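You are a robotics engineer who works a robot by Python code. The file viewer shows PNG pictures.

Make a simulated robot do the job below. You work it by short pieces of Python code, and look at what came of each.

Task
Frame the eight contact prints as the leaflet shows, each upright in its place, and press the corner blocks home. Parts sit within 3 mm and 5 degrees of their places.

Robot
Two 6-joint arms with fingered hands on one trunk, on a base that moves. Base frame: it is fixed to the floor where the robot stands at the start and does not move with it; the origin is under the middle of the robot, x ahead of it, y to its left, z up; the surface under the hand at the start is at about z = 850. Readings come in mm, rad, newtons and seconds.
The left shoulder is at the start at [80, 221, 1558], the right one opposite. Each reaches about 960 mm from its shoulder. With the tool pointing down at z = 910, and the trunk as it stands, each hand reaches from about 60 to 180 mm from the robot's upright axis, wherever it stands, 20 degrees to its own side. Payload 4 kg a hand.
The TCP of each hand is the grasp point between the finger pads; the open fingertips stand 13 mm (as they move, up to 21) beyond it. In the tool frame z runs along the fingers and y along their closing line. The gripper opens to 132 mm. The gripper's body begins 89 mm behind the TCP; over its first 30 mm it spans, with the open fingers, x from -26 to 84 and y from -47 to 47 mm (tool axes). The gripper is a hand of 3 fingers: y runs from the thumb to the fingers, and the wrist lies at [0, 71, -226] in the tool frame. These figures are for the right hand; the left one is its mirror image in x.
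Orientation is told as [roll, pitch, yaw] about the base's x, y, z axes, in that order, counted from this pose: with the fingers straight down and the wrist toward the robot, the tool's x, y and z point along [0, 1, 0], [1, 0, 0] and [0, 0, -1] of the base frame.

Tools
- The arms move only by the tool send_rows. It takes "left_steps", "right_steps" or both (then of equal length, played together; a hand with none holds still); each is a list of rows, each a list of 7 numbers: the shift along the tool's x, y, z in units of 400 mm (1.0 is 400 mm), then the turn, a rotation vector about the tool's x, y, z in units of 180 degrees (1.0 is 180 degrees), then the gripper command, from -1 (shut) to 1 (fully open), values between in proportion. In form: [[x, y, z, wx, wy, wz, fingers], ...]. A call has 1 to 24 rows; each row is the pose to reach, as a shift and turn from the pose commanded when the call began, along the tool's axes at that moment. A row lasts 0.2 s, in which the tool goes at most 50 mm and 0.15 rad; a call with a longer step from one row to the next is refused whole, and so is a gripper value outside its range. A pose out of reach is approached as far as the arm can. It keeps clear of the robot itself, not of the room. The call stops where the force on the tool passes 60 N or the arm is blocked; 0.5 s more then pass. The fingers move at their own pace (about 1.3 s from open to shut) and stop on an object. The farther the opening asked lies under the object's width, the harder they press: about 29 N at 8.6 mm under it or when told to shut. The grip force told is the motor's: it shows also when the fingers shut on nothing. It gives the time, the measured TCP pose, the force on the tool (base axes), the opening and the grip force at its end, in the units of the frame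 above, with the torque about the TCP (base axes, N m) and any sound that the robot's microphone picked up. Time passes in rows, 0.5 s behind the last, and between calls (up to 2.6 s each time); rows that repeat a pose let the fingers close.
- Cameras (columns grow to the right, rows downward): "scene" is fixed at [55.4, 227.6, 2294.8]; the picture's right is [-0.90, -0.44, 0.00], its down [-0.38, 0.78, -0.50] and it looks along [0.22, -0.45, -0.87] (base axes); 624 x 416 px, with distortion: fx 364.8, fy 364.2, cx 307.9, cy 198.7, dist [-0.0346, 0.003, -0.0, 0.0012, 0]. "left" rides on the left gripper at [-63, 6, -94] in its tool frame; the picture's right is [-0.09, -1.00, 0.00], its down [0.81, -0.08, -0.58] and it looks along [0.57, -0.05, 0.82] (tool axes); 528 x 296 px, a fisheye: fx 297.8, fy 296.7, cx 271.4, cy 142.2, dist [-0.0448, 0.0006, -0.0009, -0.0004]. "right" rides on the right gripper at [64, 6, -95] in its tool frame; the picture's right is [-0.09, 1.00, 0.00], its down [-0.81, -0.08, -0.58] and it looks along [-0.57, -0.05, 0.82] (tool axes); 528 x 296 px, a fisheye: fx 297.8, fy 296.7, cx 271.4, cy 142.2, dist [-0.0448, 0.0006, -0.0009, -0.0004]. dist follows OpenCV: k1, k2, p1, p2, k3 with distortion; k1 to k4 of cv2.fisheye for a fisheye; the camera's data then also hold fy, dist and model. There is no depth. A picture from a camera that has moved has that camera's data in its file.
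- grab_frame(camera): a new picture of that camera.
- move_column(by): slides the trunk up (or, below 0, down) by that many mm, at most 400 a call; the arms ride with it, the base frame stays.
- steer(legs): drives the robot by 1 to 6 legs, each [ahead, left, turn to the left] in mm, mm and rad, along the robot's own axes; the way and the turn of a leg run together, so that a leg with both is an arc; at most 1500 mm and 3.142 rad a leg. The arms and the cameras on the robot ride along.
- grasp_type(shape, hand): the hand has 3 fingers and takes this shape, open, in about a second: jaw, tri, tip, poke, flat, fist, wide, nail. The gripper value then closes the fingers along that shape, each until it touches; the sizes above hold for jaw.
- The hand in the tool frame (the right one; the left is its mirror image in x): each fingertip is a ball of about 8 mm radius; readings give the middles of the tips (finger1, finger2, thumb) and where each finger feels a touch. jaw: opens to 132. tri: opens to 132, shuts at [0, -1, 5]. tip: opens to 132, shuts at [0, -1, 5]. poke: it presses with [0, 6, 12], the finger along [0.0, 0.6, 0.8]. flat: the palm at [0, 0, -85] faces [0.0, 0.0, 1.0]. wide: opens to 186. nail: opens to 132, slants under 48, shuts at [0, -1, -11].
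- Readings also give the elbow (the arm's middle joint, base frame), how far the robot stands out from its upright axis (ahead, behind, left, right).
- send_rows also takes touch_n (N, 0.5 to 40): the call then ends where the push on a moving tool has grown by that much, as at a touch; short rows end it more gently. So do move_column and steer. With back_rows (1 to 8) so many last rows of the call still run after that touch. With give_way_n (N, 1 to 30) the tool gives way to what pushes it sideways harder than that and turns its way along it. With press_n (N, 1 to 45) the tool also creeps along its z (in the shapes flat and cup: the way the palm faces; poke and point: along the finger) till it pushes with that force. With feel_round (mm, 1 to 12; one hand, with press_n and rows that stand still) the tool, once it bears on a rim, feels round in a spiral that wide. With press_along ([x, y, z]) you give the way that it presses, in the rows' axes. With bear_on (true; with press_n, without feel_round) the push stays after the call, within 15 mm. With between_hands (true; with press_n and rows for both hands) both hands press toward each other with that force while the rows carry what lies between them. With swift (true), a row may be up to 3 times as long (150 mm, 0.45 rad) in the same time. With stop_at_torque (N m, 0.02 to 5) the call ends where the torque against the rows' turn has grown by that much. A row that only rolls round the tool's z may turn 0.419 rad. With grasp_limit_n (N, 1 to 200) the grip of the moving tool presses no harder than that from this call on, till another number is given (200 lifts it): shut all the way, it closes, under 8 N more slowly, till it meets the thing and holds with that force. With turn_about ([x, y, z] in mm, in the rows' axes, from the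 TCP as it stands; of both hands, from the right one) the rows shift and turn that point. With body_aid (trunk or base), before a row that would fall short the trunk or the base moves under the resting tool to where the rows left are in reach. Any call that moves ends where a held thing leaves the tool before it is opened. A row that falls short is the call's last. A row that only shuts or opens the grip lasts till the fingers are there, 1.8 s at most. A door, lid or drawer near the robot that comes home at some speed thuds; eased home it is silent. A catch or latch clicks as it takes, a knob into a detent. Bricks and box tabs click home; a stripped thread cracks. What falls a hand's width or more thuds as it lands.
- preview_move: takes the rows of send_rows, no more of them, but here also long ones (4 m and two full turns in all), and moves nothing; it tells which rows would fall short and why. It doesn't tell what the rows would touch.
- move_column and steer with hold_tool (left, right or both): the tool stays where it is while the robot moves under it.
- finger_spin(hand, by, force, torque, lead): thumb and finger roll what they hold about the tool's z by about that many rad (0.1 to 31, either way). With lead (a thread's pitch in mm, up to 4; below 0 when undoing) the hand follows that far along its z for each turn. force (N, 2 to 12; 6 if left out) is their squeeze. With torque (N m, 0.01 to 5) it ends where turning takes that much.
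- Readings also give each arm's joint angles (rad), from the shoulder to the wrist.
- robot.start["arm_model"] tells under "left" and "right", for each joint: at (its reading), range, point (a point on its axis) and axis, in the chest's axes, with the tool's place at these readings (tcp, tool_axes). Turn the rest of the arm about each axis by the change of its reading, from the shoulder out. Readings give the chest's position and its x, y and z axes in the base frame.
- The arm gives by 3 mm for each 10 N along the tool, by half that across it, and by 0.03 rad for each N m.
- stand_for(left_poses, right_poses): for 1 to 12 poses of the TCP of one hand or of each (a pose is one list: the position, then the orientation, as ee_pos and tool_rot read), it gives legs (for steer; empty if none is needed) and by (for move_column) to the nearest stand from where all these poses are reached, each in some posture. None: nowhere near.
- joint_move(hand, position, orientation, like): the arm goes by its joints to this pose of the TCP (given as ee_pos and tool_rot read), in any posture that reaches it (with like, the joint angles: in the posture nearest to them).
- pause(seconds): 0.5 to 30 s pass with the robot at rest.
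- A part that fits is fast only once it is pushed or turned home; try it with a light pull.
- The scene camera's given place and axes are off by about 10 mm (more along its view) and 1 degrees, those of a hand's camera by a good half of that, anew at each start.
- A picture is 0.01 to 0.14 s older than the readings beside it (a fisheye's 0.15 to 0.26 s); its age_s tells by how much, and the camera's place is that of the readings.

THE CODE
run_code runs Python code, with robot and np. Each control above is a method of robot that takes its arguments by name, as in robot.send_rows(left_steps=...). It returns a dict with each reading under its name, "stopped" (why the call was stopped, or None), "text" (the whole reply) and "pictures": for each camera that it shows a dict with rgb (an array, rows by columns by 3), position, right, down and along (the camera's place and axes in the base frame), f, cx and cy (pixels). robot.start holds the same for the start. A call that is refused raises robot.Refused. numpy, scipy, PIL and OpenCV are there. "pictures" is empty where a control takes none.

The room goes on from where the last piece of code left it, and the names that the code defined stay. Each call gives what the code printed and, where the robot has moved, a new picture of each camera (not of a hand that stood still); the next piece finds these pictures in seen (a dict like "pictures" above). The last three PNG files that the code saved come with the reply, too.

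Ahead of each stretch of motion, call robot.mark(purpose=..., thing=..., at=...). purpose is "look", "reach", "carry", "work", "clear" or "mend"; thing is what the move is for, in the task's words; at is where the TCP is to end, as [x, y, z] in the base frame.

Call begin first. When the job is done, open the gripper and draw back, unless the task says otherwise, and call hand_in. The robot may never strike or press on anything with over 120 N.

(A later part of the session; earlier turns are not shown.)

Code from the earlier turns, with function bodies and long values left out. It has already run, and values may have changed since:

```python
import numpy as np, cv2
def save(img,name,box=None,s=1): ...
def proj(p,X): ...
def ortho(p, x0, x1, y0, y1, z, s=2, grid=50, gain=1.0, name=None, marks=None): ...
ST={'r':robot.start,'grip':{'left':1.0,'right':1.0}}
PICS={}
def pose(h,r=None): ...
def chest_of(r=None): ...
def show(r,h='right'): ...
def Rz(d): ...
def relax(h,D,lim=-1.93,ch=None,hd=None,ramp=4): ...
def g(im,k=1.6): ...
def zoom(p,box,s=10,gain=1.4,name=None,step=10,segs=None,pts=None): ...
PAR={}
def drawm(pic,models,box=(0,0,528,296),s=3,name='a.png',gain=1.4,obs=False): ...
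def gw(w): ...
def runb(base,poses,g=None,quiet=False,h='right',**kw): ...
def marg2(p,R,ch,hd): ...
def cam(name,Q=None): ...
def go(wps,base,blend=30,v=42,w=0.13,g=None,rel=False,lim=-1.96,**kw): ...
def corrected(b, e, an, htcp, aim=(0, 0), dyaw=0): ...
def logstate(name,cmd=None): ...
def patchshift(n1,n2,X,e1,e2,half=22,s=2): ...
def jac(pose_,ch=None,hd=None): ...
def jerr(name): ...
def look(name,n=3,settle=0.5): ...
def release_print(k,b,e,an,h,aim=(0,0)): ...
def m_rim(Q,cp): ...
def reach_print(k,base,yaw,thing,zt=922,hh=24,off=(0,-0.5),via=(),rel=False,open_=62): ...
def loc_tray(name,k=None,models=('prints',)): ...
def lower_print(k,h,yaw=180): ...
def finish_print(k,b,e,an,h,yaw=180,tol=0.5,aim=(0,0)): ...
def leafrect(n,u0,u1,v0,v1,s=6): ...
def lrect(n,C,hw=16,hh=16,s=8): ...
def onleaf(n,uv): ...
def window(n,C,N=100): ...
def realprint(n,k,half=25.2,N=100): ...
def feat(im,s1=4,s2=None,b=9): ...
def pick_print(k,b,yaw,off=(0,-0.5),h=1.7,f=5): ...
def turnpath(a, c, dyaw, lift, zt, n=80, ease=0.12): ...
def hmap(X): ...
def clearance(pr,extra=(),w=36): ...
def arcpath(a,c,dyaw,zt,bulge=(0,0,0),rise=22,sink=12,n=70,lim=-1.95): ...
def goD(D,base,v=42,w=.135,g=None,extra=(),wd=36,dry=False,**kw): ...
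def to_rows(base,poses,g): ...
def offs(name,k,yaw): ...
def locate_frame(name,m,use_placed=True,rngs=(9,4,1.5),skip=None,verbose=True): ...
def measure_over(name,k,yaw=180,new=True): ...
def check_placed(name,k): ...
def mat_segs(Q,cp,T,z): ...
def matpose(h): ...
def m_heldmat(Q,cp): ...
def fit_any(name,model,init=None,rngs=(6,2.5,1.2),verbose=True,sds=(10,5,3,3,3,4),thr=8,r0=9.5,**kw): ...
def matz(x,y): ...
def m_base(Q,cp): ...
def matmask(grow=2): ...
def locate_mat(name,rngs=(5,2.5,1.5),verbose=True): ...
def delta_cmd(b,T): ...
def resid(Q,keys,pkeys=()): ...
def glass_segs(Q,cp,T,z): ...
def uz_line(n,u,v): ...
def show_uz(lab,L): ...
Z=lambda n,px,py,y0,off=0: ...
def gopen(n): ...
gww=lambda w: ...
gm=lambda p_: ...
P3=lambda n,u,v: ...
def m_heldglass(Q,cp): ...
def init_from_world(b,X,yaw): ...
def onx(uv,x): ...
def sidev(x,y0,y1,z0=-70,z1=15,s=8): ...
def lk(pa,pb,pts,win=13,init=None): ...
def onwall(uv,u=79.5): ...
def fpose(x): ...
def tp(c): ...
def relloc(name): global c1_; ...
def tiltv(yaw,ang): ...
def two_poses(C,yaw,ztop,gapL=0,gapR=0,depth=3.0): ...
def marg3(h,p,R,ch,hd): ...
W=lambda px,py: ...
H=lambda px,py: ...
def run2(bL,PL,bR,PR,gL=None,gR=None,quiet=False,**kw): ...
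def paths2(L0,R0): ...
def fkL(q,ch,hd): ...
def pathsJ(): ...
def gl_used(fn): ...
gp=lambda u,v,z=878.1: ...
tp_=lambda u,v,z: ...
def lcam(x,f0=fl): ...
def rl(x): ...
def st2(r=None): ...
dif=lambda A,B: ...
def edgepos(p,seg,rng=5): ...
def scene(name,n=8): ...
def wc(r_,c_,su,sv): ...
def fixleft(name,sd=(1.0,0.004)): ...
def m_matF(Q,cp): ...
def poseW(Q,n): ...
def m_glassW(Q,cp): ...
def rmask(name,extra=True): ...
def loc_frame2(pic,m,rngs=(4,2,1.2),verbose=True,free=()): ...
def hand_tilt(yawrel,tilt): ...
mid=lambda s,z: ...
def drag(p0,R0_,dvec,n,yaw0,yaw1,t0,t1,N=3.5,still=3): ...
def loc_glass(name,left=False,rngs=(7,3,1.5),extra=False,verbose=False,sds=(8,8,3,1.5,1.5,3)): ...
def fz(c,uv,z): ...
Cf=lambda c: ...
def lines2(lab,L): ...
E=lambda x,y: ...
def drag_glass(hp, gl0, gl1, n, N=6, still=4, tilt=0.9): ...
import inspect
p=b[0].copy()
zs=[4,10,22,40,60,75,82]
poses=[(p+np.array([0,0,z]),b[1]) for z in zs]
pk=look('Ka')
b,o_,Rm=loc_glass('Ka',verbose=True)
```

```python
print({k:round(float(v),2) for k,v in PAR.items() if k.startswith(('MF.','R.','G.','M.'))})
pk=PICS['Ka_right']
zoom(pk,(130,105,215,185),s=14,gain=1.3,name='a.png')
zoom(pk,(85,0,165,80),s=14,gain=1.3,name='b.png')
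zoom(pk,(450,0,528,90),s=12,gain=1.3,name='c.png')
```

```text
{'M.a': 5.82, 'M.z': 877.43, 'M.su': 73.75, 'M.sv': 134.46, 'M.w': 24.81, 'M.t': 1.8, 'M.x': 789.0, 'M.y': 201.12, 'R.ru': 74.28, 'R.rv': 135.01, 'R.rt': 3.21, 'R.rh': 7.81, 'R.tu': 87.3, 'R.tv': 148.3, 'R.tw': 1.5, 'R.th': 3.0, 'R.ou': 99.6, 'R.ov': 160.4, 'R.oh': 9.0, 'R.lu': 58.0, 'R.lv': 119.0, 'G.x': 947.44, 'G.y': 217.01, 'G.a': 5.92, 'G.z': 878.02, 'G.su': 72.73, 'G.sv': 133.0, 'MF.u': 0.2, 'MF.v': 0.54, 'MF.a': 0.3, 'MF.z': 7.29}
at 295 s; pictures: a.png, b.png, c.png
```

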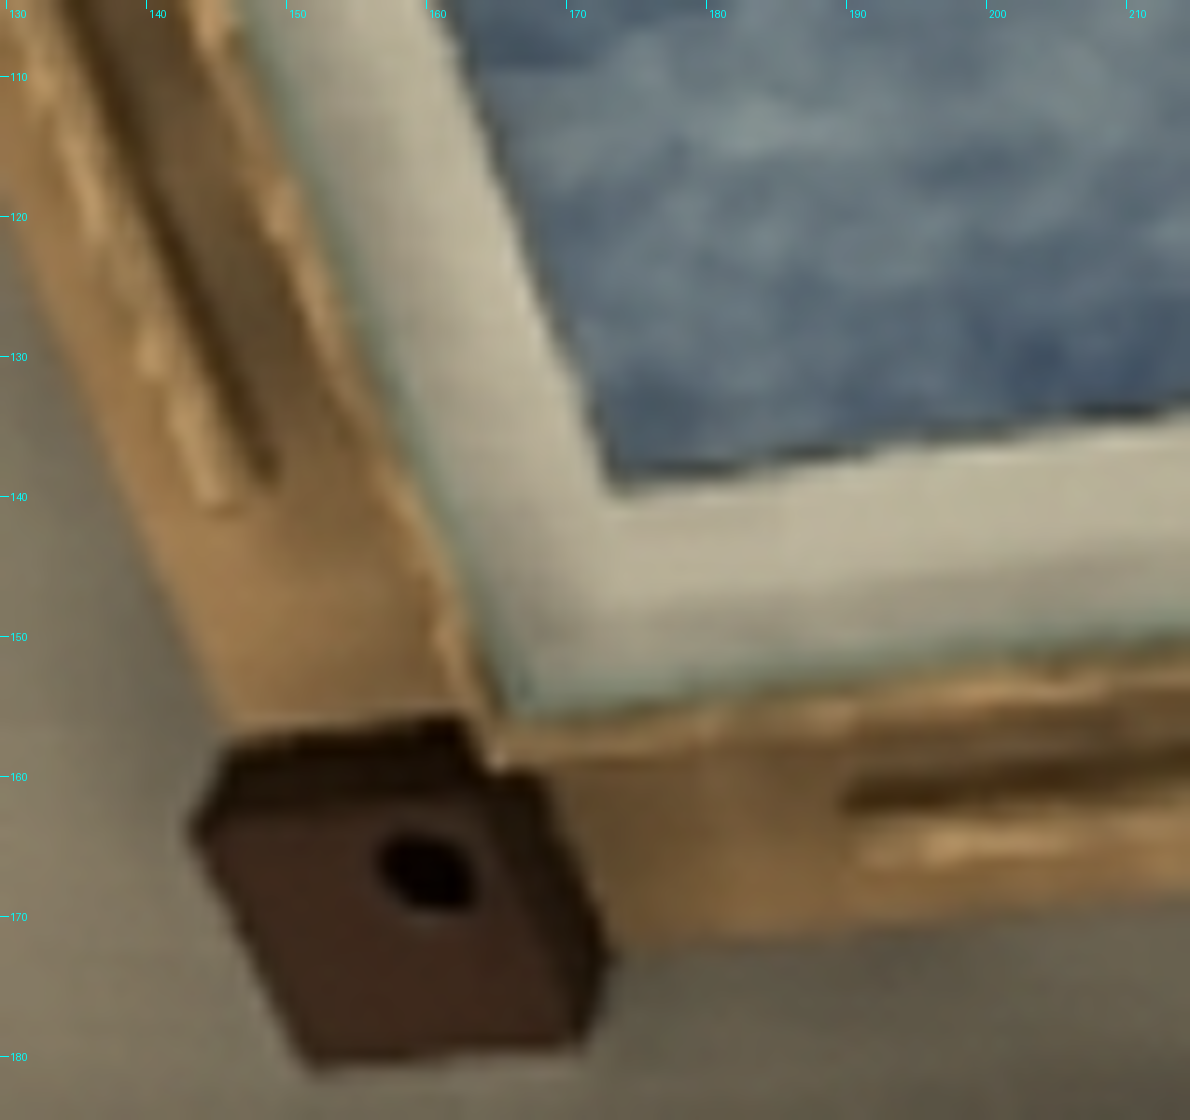

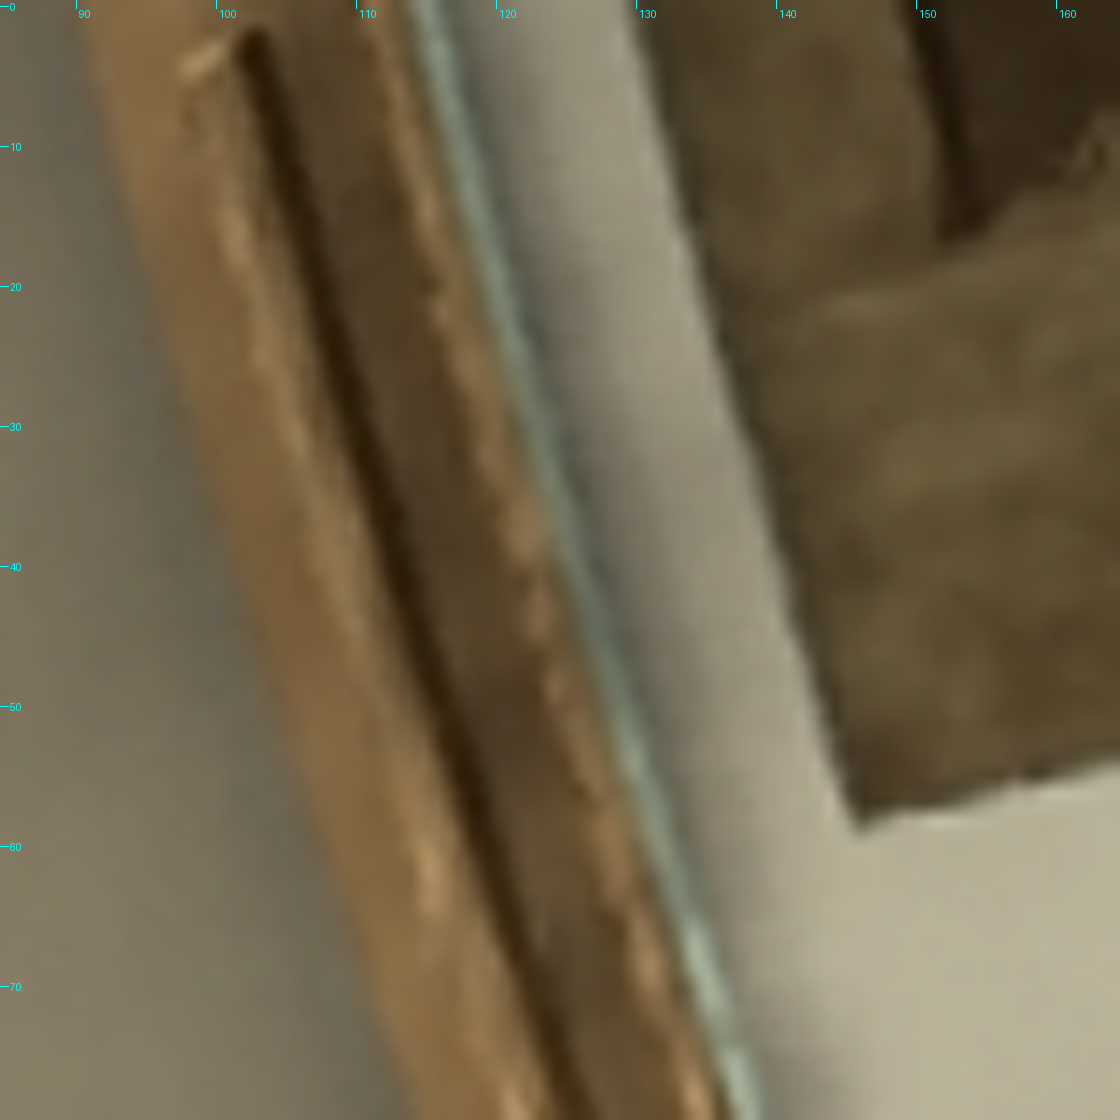

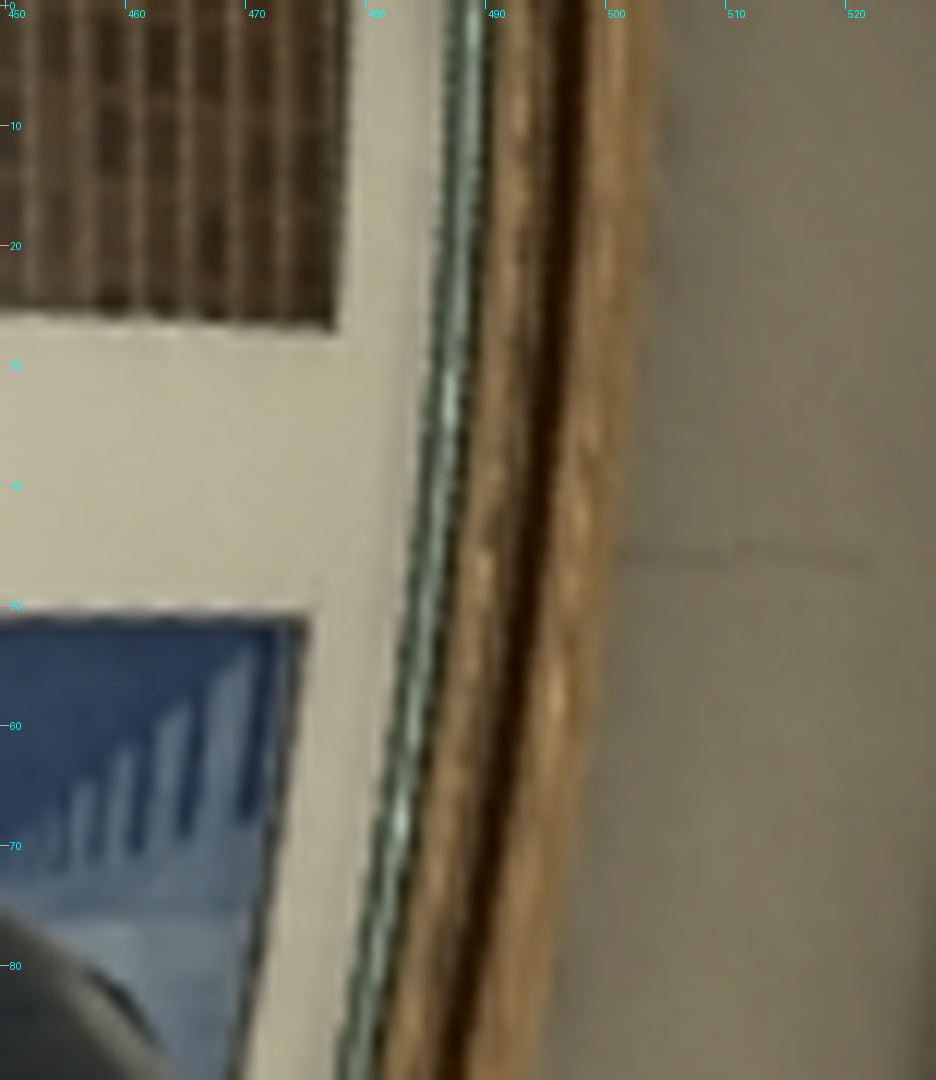

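```python
import types
fs=[(k,v) for k,v in globals().items() if isinstance(v,types.FunctionType) and v.__module__ in ('__main__',None,'builtins') or (isinstance(v,types.FunctionType) and 'site-packages' not in v.__code__.co_filename and 'lib/python' not in v.__code__.co_filename)]
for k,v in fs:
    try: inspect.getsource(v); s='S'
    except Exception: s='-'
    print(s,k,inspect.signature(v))
print(list(PICS.keys()))
```

```text
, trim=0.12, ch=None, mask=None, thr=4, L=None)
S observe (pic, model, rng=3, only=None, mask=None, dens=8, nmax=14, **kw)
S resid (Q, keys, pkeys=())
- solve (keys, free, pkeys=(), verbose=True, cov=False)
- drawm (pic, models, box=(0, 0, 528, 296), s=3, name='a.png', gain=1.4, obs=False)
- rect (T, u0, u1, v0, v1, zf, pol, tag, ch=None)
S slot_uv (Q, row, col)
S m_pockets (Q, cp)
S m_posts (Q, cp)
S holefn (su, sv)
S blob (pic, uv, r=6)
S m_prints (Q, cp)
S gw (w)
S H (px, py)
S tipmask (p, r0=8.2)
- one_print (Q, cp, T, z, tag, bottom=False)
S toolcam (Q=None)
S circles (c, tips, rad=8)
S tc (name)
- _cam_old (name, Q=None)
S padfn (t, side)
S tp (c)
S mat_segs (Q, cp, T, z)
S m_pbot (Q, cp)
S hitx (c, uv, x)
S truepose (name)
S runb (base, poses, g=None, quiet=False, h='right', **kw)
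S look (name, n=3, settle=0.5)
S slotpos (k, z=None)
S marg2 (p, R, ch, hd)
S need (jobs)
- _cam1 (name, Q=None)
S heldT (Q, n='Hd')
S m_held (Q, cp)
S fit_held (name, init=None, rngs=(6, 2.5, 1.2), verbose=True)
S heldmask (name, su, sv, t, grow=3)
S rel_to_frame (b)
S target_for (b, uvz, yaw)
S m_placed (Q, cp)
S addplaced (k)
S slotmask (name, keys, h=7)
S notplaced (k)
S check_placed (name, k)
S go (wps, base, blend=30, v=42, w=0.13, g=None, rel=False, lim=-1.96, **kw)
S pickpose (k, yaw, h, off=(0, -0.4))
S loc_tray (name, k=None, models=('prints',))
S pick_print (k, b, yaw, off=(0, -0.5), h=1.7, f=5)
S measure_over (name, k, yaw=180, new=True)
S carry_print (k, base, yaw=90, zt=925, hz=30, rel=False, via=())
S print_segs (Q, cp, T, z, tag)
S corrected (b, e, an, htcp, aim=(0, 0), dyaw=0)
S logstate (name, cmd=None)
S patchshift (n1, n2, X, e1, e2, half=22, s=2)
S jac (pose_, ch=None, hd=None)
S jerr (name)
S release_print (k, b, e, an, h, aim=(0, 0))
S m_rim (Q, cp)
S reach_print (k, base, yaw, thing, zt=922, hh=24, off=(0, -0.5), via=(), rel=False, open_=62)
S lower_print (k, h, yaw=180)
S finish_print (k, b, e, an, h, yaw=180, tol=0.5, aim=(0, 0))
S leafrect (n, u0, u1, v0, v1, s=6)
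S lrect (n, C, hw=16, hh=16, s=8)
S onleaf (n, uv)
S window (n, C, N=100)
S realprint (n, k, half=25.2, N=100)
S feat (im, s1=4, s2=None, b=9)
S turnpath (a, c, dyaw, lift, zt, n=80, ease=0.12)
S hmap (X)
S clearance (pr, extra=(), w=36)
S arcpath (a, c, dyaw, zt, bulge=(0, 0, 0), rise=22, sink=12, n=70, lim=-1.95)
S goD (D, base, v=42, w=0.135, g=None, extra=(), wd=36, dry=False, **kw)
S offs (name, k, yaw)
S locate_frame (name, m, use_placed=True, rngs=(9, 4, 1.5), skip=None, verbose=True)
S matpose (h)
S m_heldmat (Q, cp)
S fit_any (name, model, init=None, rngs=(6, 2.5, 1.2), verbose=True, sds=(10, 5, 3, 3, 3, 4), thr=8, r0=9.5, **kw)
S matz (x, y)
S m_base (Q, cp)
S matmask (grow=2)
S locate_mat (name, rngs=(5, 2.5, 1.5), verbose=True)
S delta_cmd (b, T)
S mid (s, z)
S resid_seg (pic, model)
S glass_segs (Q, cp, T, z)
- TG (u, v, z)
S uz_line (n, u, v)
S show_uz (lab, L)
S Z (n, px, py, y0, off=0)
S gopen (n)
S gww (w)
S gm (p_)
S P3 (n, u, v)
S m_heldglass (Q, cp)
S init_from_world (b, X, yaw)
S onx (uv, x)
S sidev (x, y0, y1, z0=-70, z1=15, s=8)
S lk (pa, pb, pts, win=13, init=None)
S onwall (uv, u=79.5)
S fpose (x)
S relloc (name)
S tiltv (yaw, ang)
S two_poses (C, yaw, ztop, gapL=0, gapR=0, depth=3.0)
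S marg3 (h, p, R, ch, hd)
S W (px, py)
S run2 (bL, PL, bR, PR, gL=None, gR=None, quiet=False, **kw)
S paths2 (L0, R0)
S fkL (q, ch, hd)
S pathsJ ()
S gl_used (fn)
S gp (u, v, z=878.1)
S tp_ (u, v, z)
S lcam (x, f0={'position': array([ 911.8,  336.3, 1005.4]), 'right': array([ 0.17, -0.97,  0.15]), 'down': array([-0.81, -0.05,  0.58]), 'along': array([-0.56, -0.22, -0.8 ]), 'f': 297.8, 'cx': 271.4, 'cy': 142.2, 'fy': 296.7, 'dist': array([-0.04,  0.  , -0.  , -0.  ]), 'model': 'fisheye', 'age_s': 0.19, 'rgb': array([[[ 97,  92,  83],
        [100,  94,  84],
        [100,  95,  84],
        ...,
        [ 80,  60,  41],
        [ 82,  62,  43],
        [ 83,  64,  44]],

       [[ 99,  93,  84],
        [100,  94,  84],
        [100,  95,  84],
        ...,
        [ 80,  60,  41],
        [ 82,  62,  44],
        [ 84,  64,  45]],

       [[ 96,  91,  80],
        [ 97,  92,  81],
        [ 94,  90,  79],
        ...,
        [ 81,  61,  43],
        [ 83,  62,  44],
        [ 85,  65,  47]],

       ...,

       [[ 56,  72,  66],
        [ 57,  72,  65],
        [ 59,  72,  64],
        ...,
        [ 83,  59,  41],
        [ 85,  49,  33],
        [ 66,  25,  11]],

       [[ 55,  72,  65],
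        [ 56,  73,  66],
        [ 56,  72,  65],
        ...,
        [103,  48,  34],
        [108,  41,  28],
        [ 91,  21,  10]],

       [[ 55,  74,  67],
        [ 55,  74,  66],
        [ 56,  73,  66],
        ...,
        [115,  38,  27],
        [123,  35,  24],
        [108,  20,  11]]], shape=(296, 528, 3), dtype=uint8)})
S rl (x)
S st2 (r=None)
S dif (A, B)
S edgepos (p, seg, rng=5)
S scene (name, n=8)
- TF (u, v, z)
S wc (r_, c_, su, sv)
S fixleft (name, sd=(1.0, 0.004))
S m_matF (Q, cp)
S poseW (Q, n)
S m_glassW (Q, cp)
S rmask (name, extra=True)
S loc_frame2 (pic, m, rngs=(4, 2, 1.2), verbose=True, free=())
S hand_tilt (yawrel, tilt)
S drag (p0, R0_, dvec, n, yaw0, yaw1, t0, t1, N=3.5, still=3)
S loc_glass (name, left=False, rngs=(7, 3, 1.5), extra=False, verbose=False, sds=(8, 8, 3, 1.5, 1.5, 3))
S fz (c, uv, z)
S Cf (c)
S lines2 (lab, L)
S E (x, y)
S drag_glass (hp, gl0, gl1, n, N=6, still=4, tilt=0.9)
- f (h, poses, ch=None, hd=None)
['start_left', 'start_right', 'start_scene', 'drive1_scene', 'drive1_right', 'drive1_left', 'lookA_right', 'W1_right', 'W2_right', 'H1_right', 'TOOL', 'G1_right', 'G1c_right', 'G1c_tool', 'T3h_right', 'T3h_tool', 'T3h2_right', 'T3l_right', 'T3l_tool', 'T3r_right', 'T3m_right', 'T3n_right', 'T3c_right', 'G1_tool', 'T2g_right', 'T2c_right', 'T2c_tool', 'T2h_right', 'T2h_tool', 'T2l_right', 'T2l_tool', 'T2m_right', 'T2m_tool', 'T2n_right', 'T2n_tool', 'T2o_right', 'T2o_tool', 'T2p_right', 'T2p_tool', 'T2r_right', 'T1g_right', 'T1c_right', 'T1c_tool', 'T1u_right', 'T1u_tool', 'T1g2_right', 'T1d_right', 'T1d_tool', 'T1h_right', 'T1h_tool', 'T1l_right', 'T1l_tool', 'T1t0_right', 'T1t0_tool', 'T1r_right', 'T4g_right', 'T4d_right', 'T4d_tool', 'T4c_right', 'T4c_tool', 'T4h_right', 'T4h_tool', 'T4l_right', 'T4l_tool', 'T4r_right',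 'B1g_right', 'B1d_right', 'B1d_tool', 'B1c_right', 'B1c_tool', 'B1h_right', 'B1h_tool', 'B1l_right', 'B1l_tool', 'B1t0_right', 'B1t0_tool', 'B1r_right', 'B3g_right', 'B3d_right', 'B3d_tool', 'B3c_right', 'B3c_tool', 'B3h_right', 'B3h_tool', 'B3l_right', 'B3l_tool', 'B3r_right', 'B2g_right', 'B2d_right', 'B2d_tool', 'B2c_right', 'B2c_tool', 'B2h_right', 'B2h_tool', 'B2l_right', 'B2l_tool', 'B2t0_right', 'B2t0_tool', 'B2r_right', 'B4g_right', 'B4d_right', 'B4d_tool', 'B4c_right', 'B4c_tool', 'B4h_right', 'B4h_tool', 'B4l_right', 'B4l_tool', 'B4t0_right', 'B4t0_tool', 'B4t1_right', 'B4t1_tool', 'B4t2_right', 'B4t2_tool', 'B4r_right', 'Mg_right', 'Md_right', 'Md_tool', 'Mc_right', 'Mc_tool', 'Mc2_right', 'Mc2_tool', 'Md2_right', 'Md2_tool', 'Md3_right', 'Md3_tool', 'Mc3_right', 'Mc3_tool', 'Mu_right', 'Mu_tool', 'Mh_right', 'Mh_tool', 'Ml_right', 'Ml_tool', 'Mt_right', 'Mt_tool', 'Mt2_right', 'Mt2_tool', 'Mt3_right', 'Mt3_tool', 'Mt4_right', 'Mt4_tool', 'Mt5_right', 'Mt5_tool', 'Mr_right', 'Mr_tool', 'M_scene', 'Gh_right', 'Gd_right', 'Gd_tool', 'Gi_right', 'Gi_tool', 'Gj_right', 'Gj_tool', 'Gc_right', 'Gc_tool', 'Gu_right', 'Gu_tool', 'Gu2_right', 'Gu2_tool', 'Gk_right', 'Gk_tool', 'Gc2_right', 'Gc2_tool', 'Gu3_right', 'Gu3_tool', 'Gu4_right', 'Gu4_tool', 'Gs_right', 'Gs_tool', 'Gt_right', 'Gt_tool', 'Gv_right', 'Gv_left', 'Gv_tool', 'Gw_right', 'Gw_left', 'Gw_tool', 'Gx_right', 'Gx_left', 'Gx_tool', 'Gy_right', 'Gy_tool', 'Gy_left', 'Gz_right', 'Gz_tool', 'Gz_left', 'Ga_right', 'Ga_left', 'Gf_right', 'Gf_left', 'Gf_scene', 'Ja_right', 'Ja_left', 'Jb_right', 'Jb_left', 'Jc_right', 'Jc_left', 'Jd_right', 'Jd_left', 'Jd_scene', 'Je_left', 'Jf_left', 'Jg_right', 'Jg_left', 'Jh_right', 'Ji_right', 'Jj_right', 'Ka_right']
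at 295 s; pictures: none, as the robot has not moved
```

```python
zoom(PICS['Ga_right'],(0,0,528,296),s=3,gain=1.3,name='a.png',step=20)
zoom(PICS['Ja_right'],(0,0,528,296),s=3,gain=1.3,name='b.png',step=20)
zoom(PICS['Gv_right'],(0,0,528,296),s=3,gain=1.3,name='c.png',step=20)
```

```text
at 295 s; pictures: a.png, b.png, c.png
```

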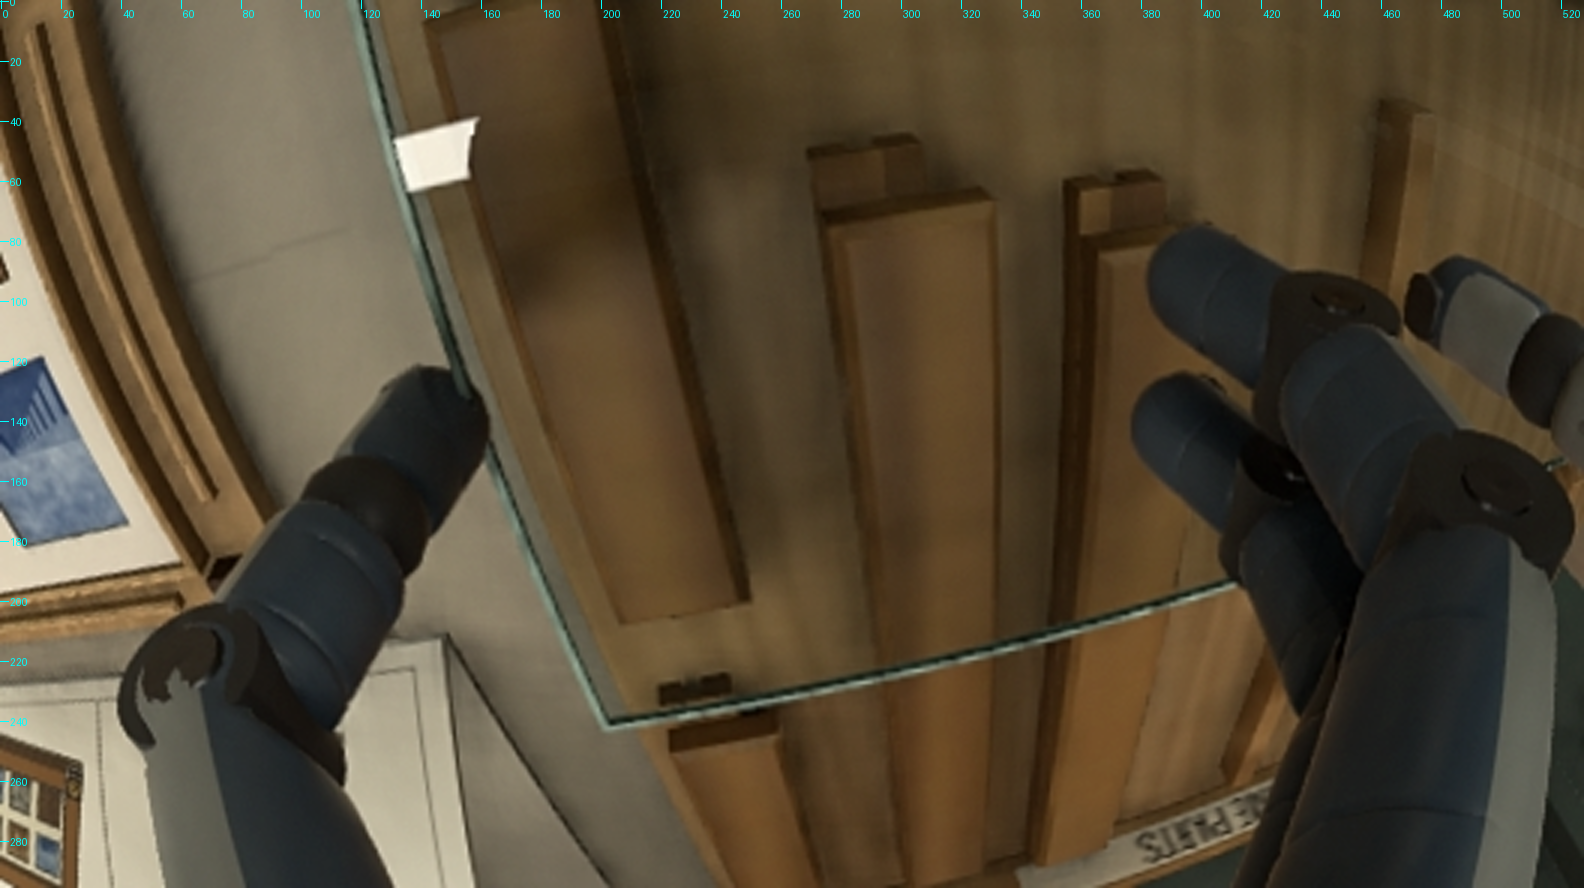

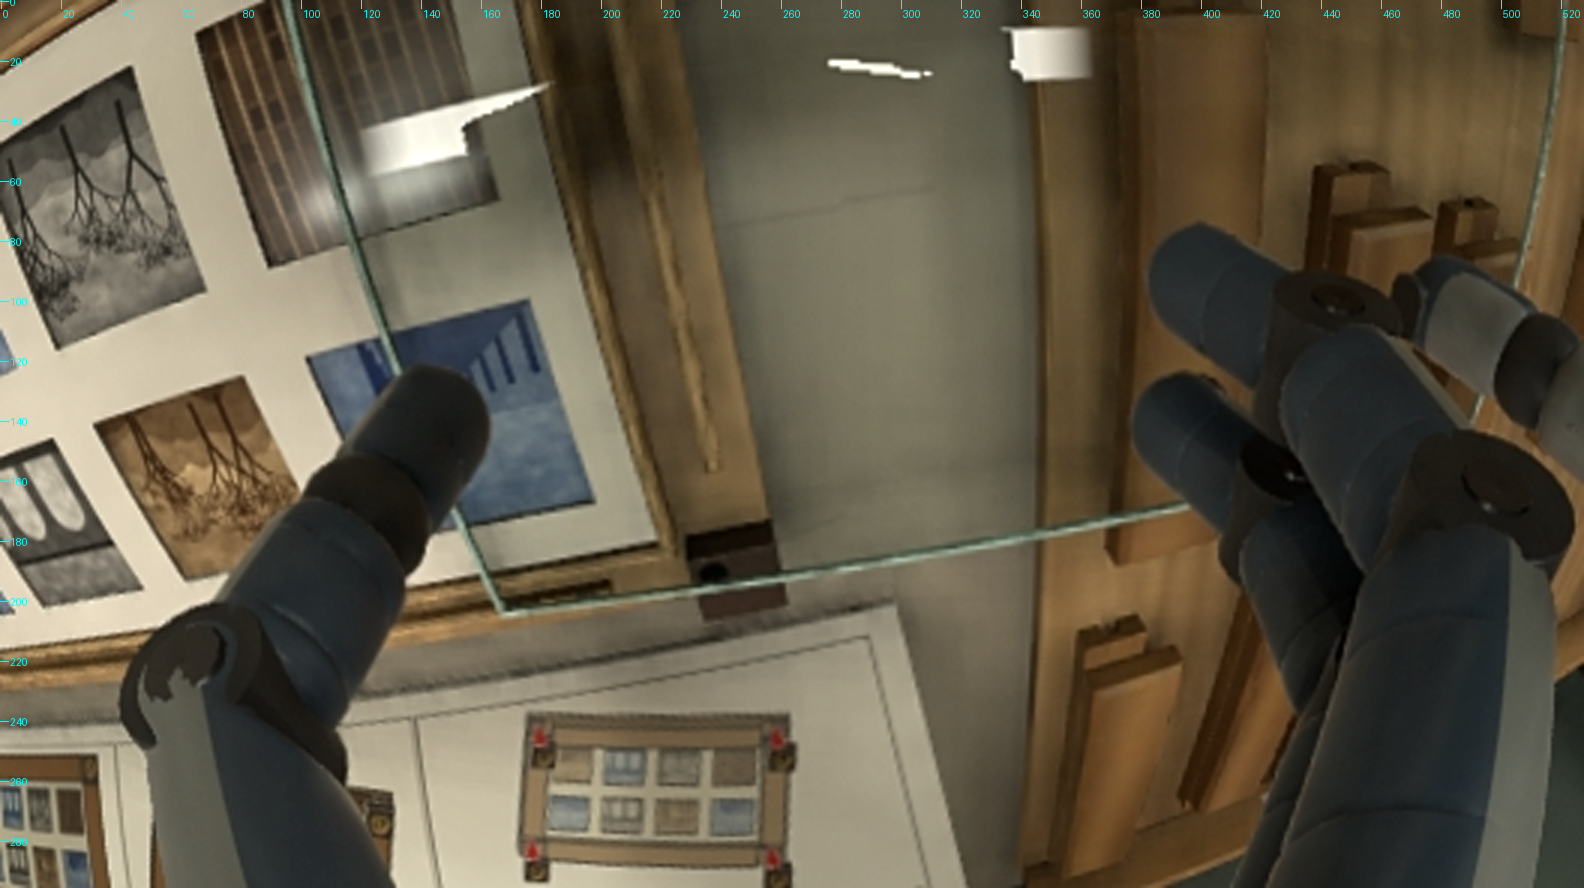

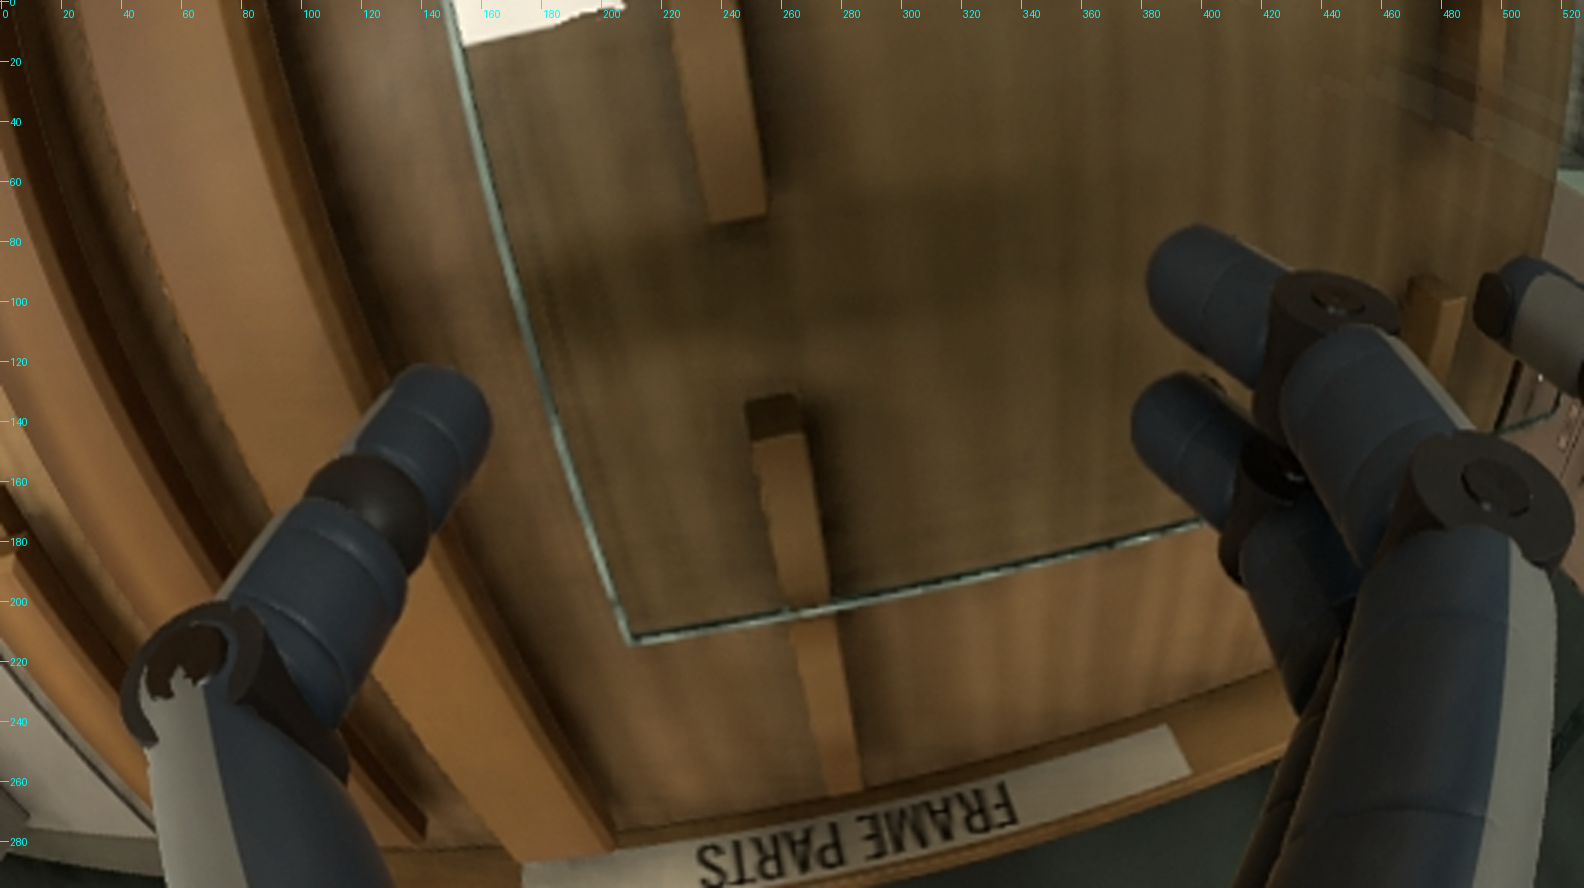

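```python
zoom(PICS['Ga_right'],(260,35,400,105),s=11,gain=2.0,name='a.png')
zoom(PICS['Ja_right'],(345,195,425,296),s=11,gain=1.6,name='b.png')
zoom(PICS['Ja_right'],(425,40,515,105),s=13,gain=2.0,name='c.png')
for n in ['Ga_right','Ja_right','Gv_right','Ja_left','Je_left','Jg_left','Jg_right','Jb_right','Jc_right','Jd_right','Gf_right']:
    c=cam(n); print(n,c['position'].round(1),c['along'].round(2))
```

```text
Ga_right [ 705.5  -54.4 1022. ] [ 0.56  0.12 -0.82]
Ja_right [ 696.4 -177.7 1023.4] [ 0.57  0.12 -0.82]
Gv_right [ 805.9  118.1 1000.2] [ 0.57  0.12 -0.81]
Ja_left [ 814.8   23.9 1036.9] [-0.57 -0.2  -0.8 ]
Je_left [ 864.9  -19.5 1030.4] [-0.43  0.04 -0.9 ]
Jg_left [ 859.   -12.6 1004. ] [-0.43  0.02 -0.9 ]
Jg_right [ 708.  -301.1  985.5] [ 0.58  0.05 -0.81]
Jb_right [ 703.9 -232.   983.8] [ 0.57  0.04 -0.82]
Jc_right [ 702.  -203.4  986.7] [ 0.58  0.06 -0.82]
Jd_right [ 707.1 -279.4  983.9] [ 0.58  0.05 -0.81]
Gf_right [ 708.  -430.5 1023.6] [ 0.57  0.12 -0.82]
at 295 s; pictures: a.png, b.png, c.png
```

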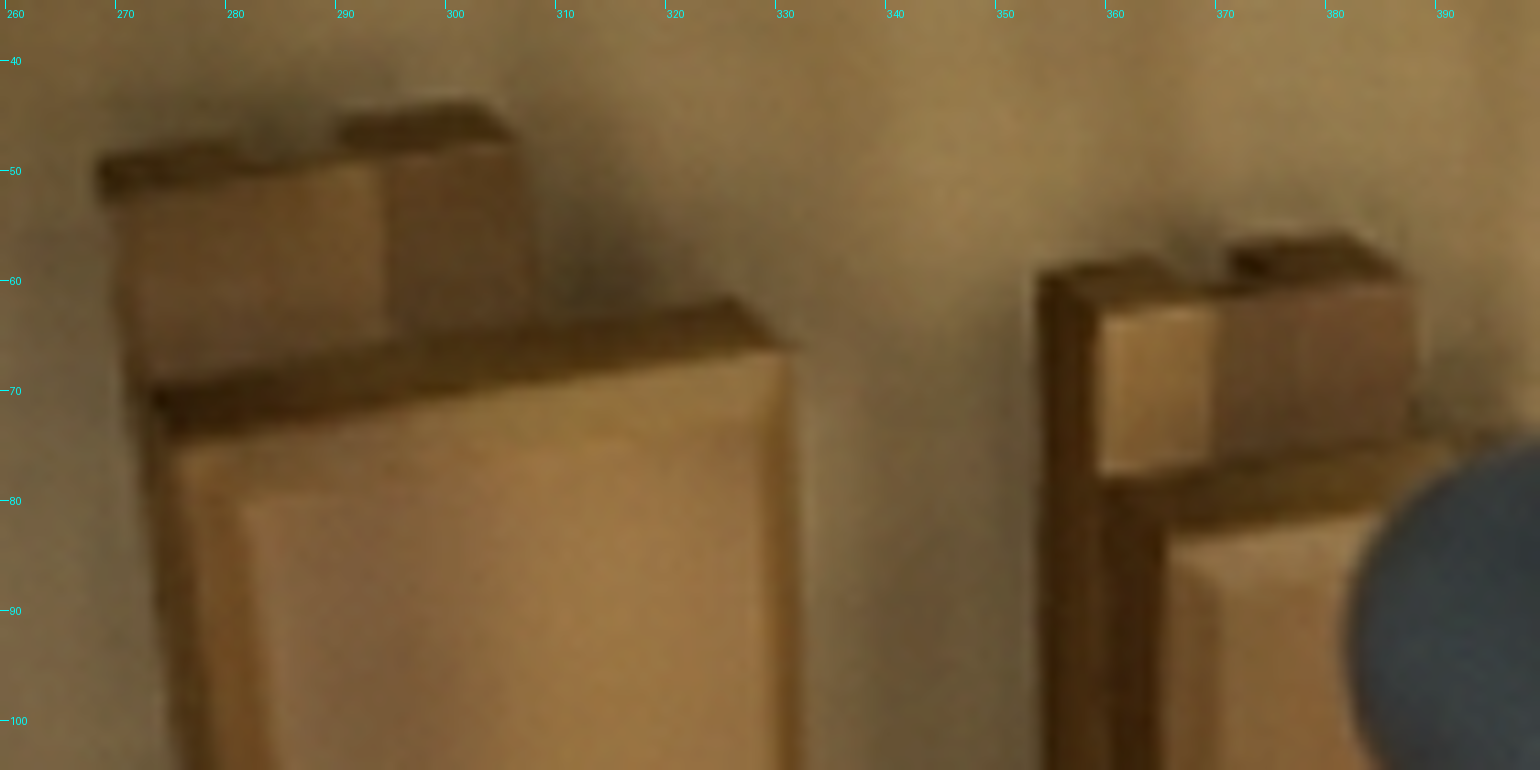

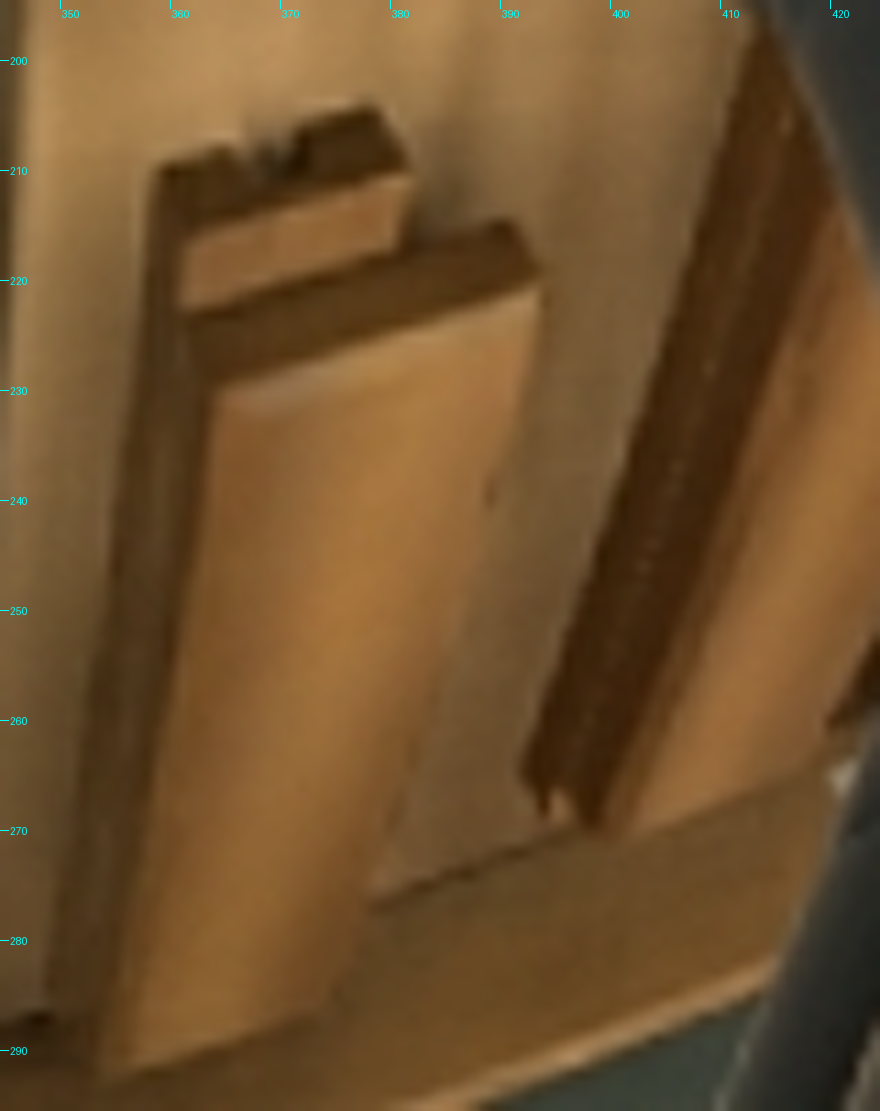

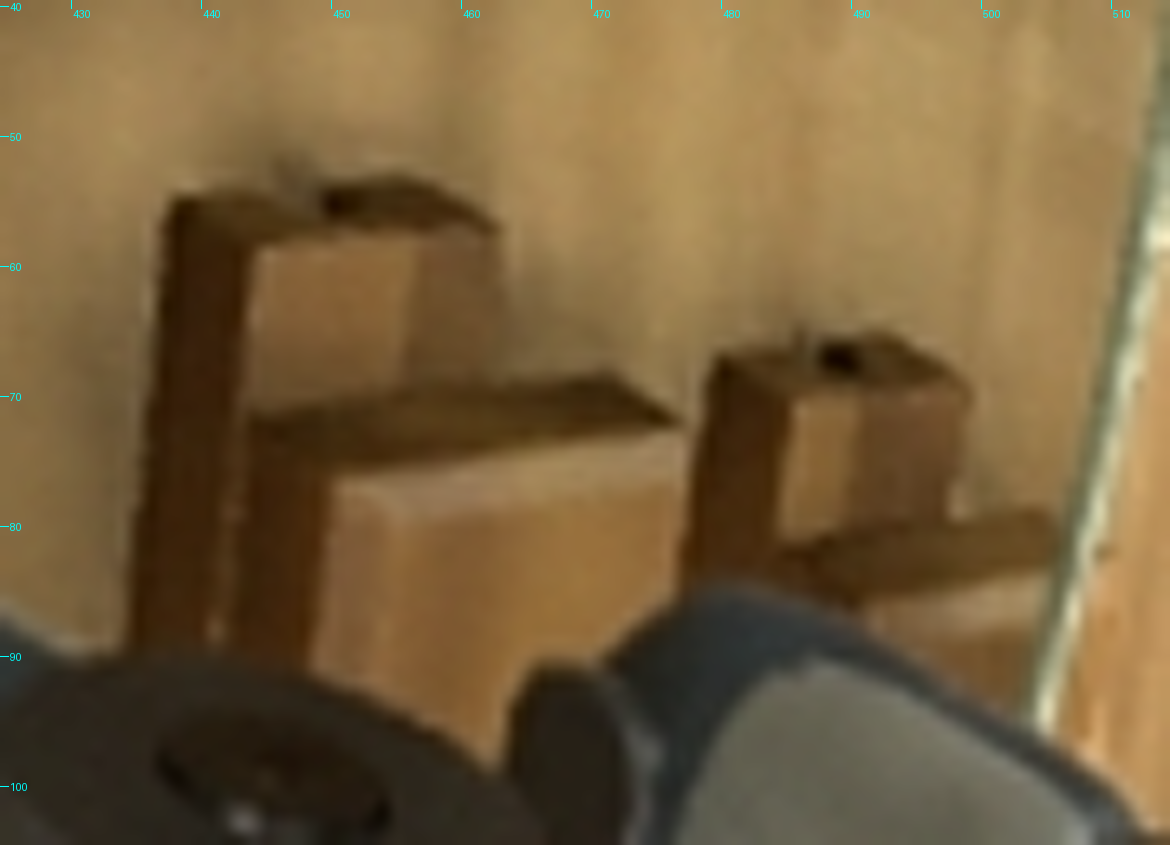

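```python
from scipy.optimize import least_squares
def zp(org,s,X,Y): return np.array([org[0]+(X+.5)/s-.5,org[1]+(Y+.5)/s-.5])
pts=[]
A_=((260,35),11);B_=((345,195),11);C_=((425,40),13)
def add(pic,Zm,rail,lst):
    for k,xy in lst.items(): pts.append((pic,rail,k,zp(*Zm,*xy)))
add('Ga_right',A_,'L2',dict(bo=(98,158),bi=(478,103),ti=(521,141),to=(108,204),lb=(738,297),ls=(793,347),os=(170,446),tc=(245,507),tl=(757,428),g0=(222,143),g1=(340,123)))
add('Ga_right',A_,'L1',dict(bo=(1036,270),bi=(1347,234),ti=(1415,277),to=(1098,316),os=(1168,538),tc=(1222,592),g0=(1143,255),g1=(1222,247)))
add('Ja_right',C_,'L2',dict(bo=(170,198),bi=(412,176),ti=(505,226),to=(255,250),lb=(612,373),ls=(690,425),os=(335,478),tc=(395,522)))
add('Ja_right',C_,'L1',dict(bo=(712,357),bi=(890,335),ti=(975,390),to=(795,398),lb=(1040,508),ls=(1112,550)))
add('Ja_right',B_,'S2',dict(bo=(155,170),bi=(377,102),ti=(412,172),to=(183,243),lb=(513,220),ls=(543,283),os=(215,388),g0=(235,143),g1=(295,128),fos=(98,1075)))
add('Ja_right',B_,'L2',dict(fbo=(520,775),fos=(597,835)))
D_=((0,0),3)
add('Ga_right',D_,'S2',dict(bo=(658,683),bi=(728,672),os=(670,752),ls=(780,732),lb=(775,710)))
add('Ga_right',D_,'L1',dict(fos=(1047,866)))
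names=['W','wl','h1','hs','h2','ch','ten','g0','g1','z0','LL','LS']; x0=[15,6,8.5,16.5,19,2.5,10,-7,-2,863,139,78]
rails=['L1','L2','S2']; x0=np.array(x0+[895,52,6,890,0,6,945,-50,6],float)
def rp(x,rail,k):
    W,wl,h1,hs,h2,ch,ten,g0,g1,z0,LL,LS=x[:12]; i=12+3*rails.index(rail); L=LL if rail[0]=='L' else LS
    q=dict(bo=(-L,-W,0),bi=(-L,wl,0),ti=(-L,wl,h1),to=(-L,-W,h1),lb=(-L+ten,W,h1),ls=(-L+ten,W,hs),os=(-L+ten,-W,hs),tc=(-L+ten+ch,-W+ch,h2),tl=(-L+ten+ch,W-ch,h2),g0=(-L,g0,0),g1=(-L,g1,0),fos=(L-ten,-W,hs),fbo=(L,-W,0))[k]
    return np.array([x[i],x[i+1],z0])+Rz(x[i+2])@q
CM={n:cam(n) for n in ('Ga_right','Ja_right')}
def rs(x):
    return np.concatenate([(proj(CM[p],rp(x,r_,k))-uv)*(0.1 if k=='fbo' else 1) for p,r_,k,uv in pts]+[[(x[10]-138.7)*2,(x[11]-78)*2,(x[4]-x[3]-x[5])*1]])
s_=least_squares(rs,x0,loss='soft_l1',f_scale=.4)
print(dict(zip(names,s_.x[:12].round(2))),s_.x[12:].round(1))
for (p,r_,k,uv),e in zip(pts,s_.fun[:2*len(pts)].reshape(-1,2)): 
    if abs(e).max()>.6: print(p,r_,k,e.round(1))
RAILX=s_.x
```

```text
{'W': np.float64(15.45), 'wl': np.float64(4.78), 'h1': np.float64(8.46), 'hs': np.float64(16.57), 'h2': np.float64(19.05), 'ch': np.float64(2.67), 'ten': np.float64(9.76), 'g0': np.float64(-8.66), 'g1': np.float64(-2.89), 'z0': np.float64(862.58), 'LL': np.float64(138.7), 'LS': np.float64(78.05)} [897.4  52.6   6.6 889.   -1.9   5.8 971.4 -55.    5.7]
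Ga_right L2 to [1.  0.1]
Ga_right L2 lb [-0.1 -0.6]
Ga_right L2 tl [ 0.2 -1. ]
Ga_right L2 g0 [ 0.1 -0.6]
Ga_right L2 g1 [-0.7 -0.4]
Ga_right L1 bi [ 0.  -0.8]
Ga_right L1 tc [0.6 0.4]
Ga_right L1 g1 [ 0.9 -0.6]
Ja_right L2 bo [-0.1  1.2]
Ja_right L2 bi [0.1 1. ]
Ja_right L2 ti [0.  1.1]
Ja_right L2 to [0.5 1.3]
Ja_right L2 lb [-0.7  0.5]
Ja_right L2 ls [0.  0.7]
Ja_right L2 os [-0.1  0.8]
Ja_right L2 tc [-0.4  1.9]
Ja_right L1 bo [-0.3  0.6]
Ja_right L1 to [-0.1  1.5]
Ja_right L1 lb [-0.6 -0.2]
Ja_right S2 to [ 1.2 -0. ]
Ja_right S2 lb [-0.2 -0.7]
Ja_right S2 ls [ 0.6 -0.4]
Ja_right S2 os [ 0.6 -0.1]
Ga_right S2 bo [-0.6  0.8]
at 295 s; pictures: none, as the robot has not moved
```

```python
zoom(PICS['Jc_right'],(0,0,528,296),s=3,gain=1.3,name='a.png',step=20)
zoom(PICS['Jd_right'],(0,0,528,296),s=3,gain=1.3,name='b.png',step=20)
zoom(PICS['Jb_right'],(0,0,528,296),s=3,gain=1.3,name='c.png',step=20)
```

```text
at 295 s; pictures: a.png, b.png, c.png
```

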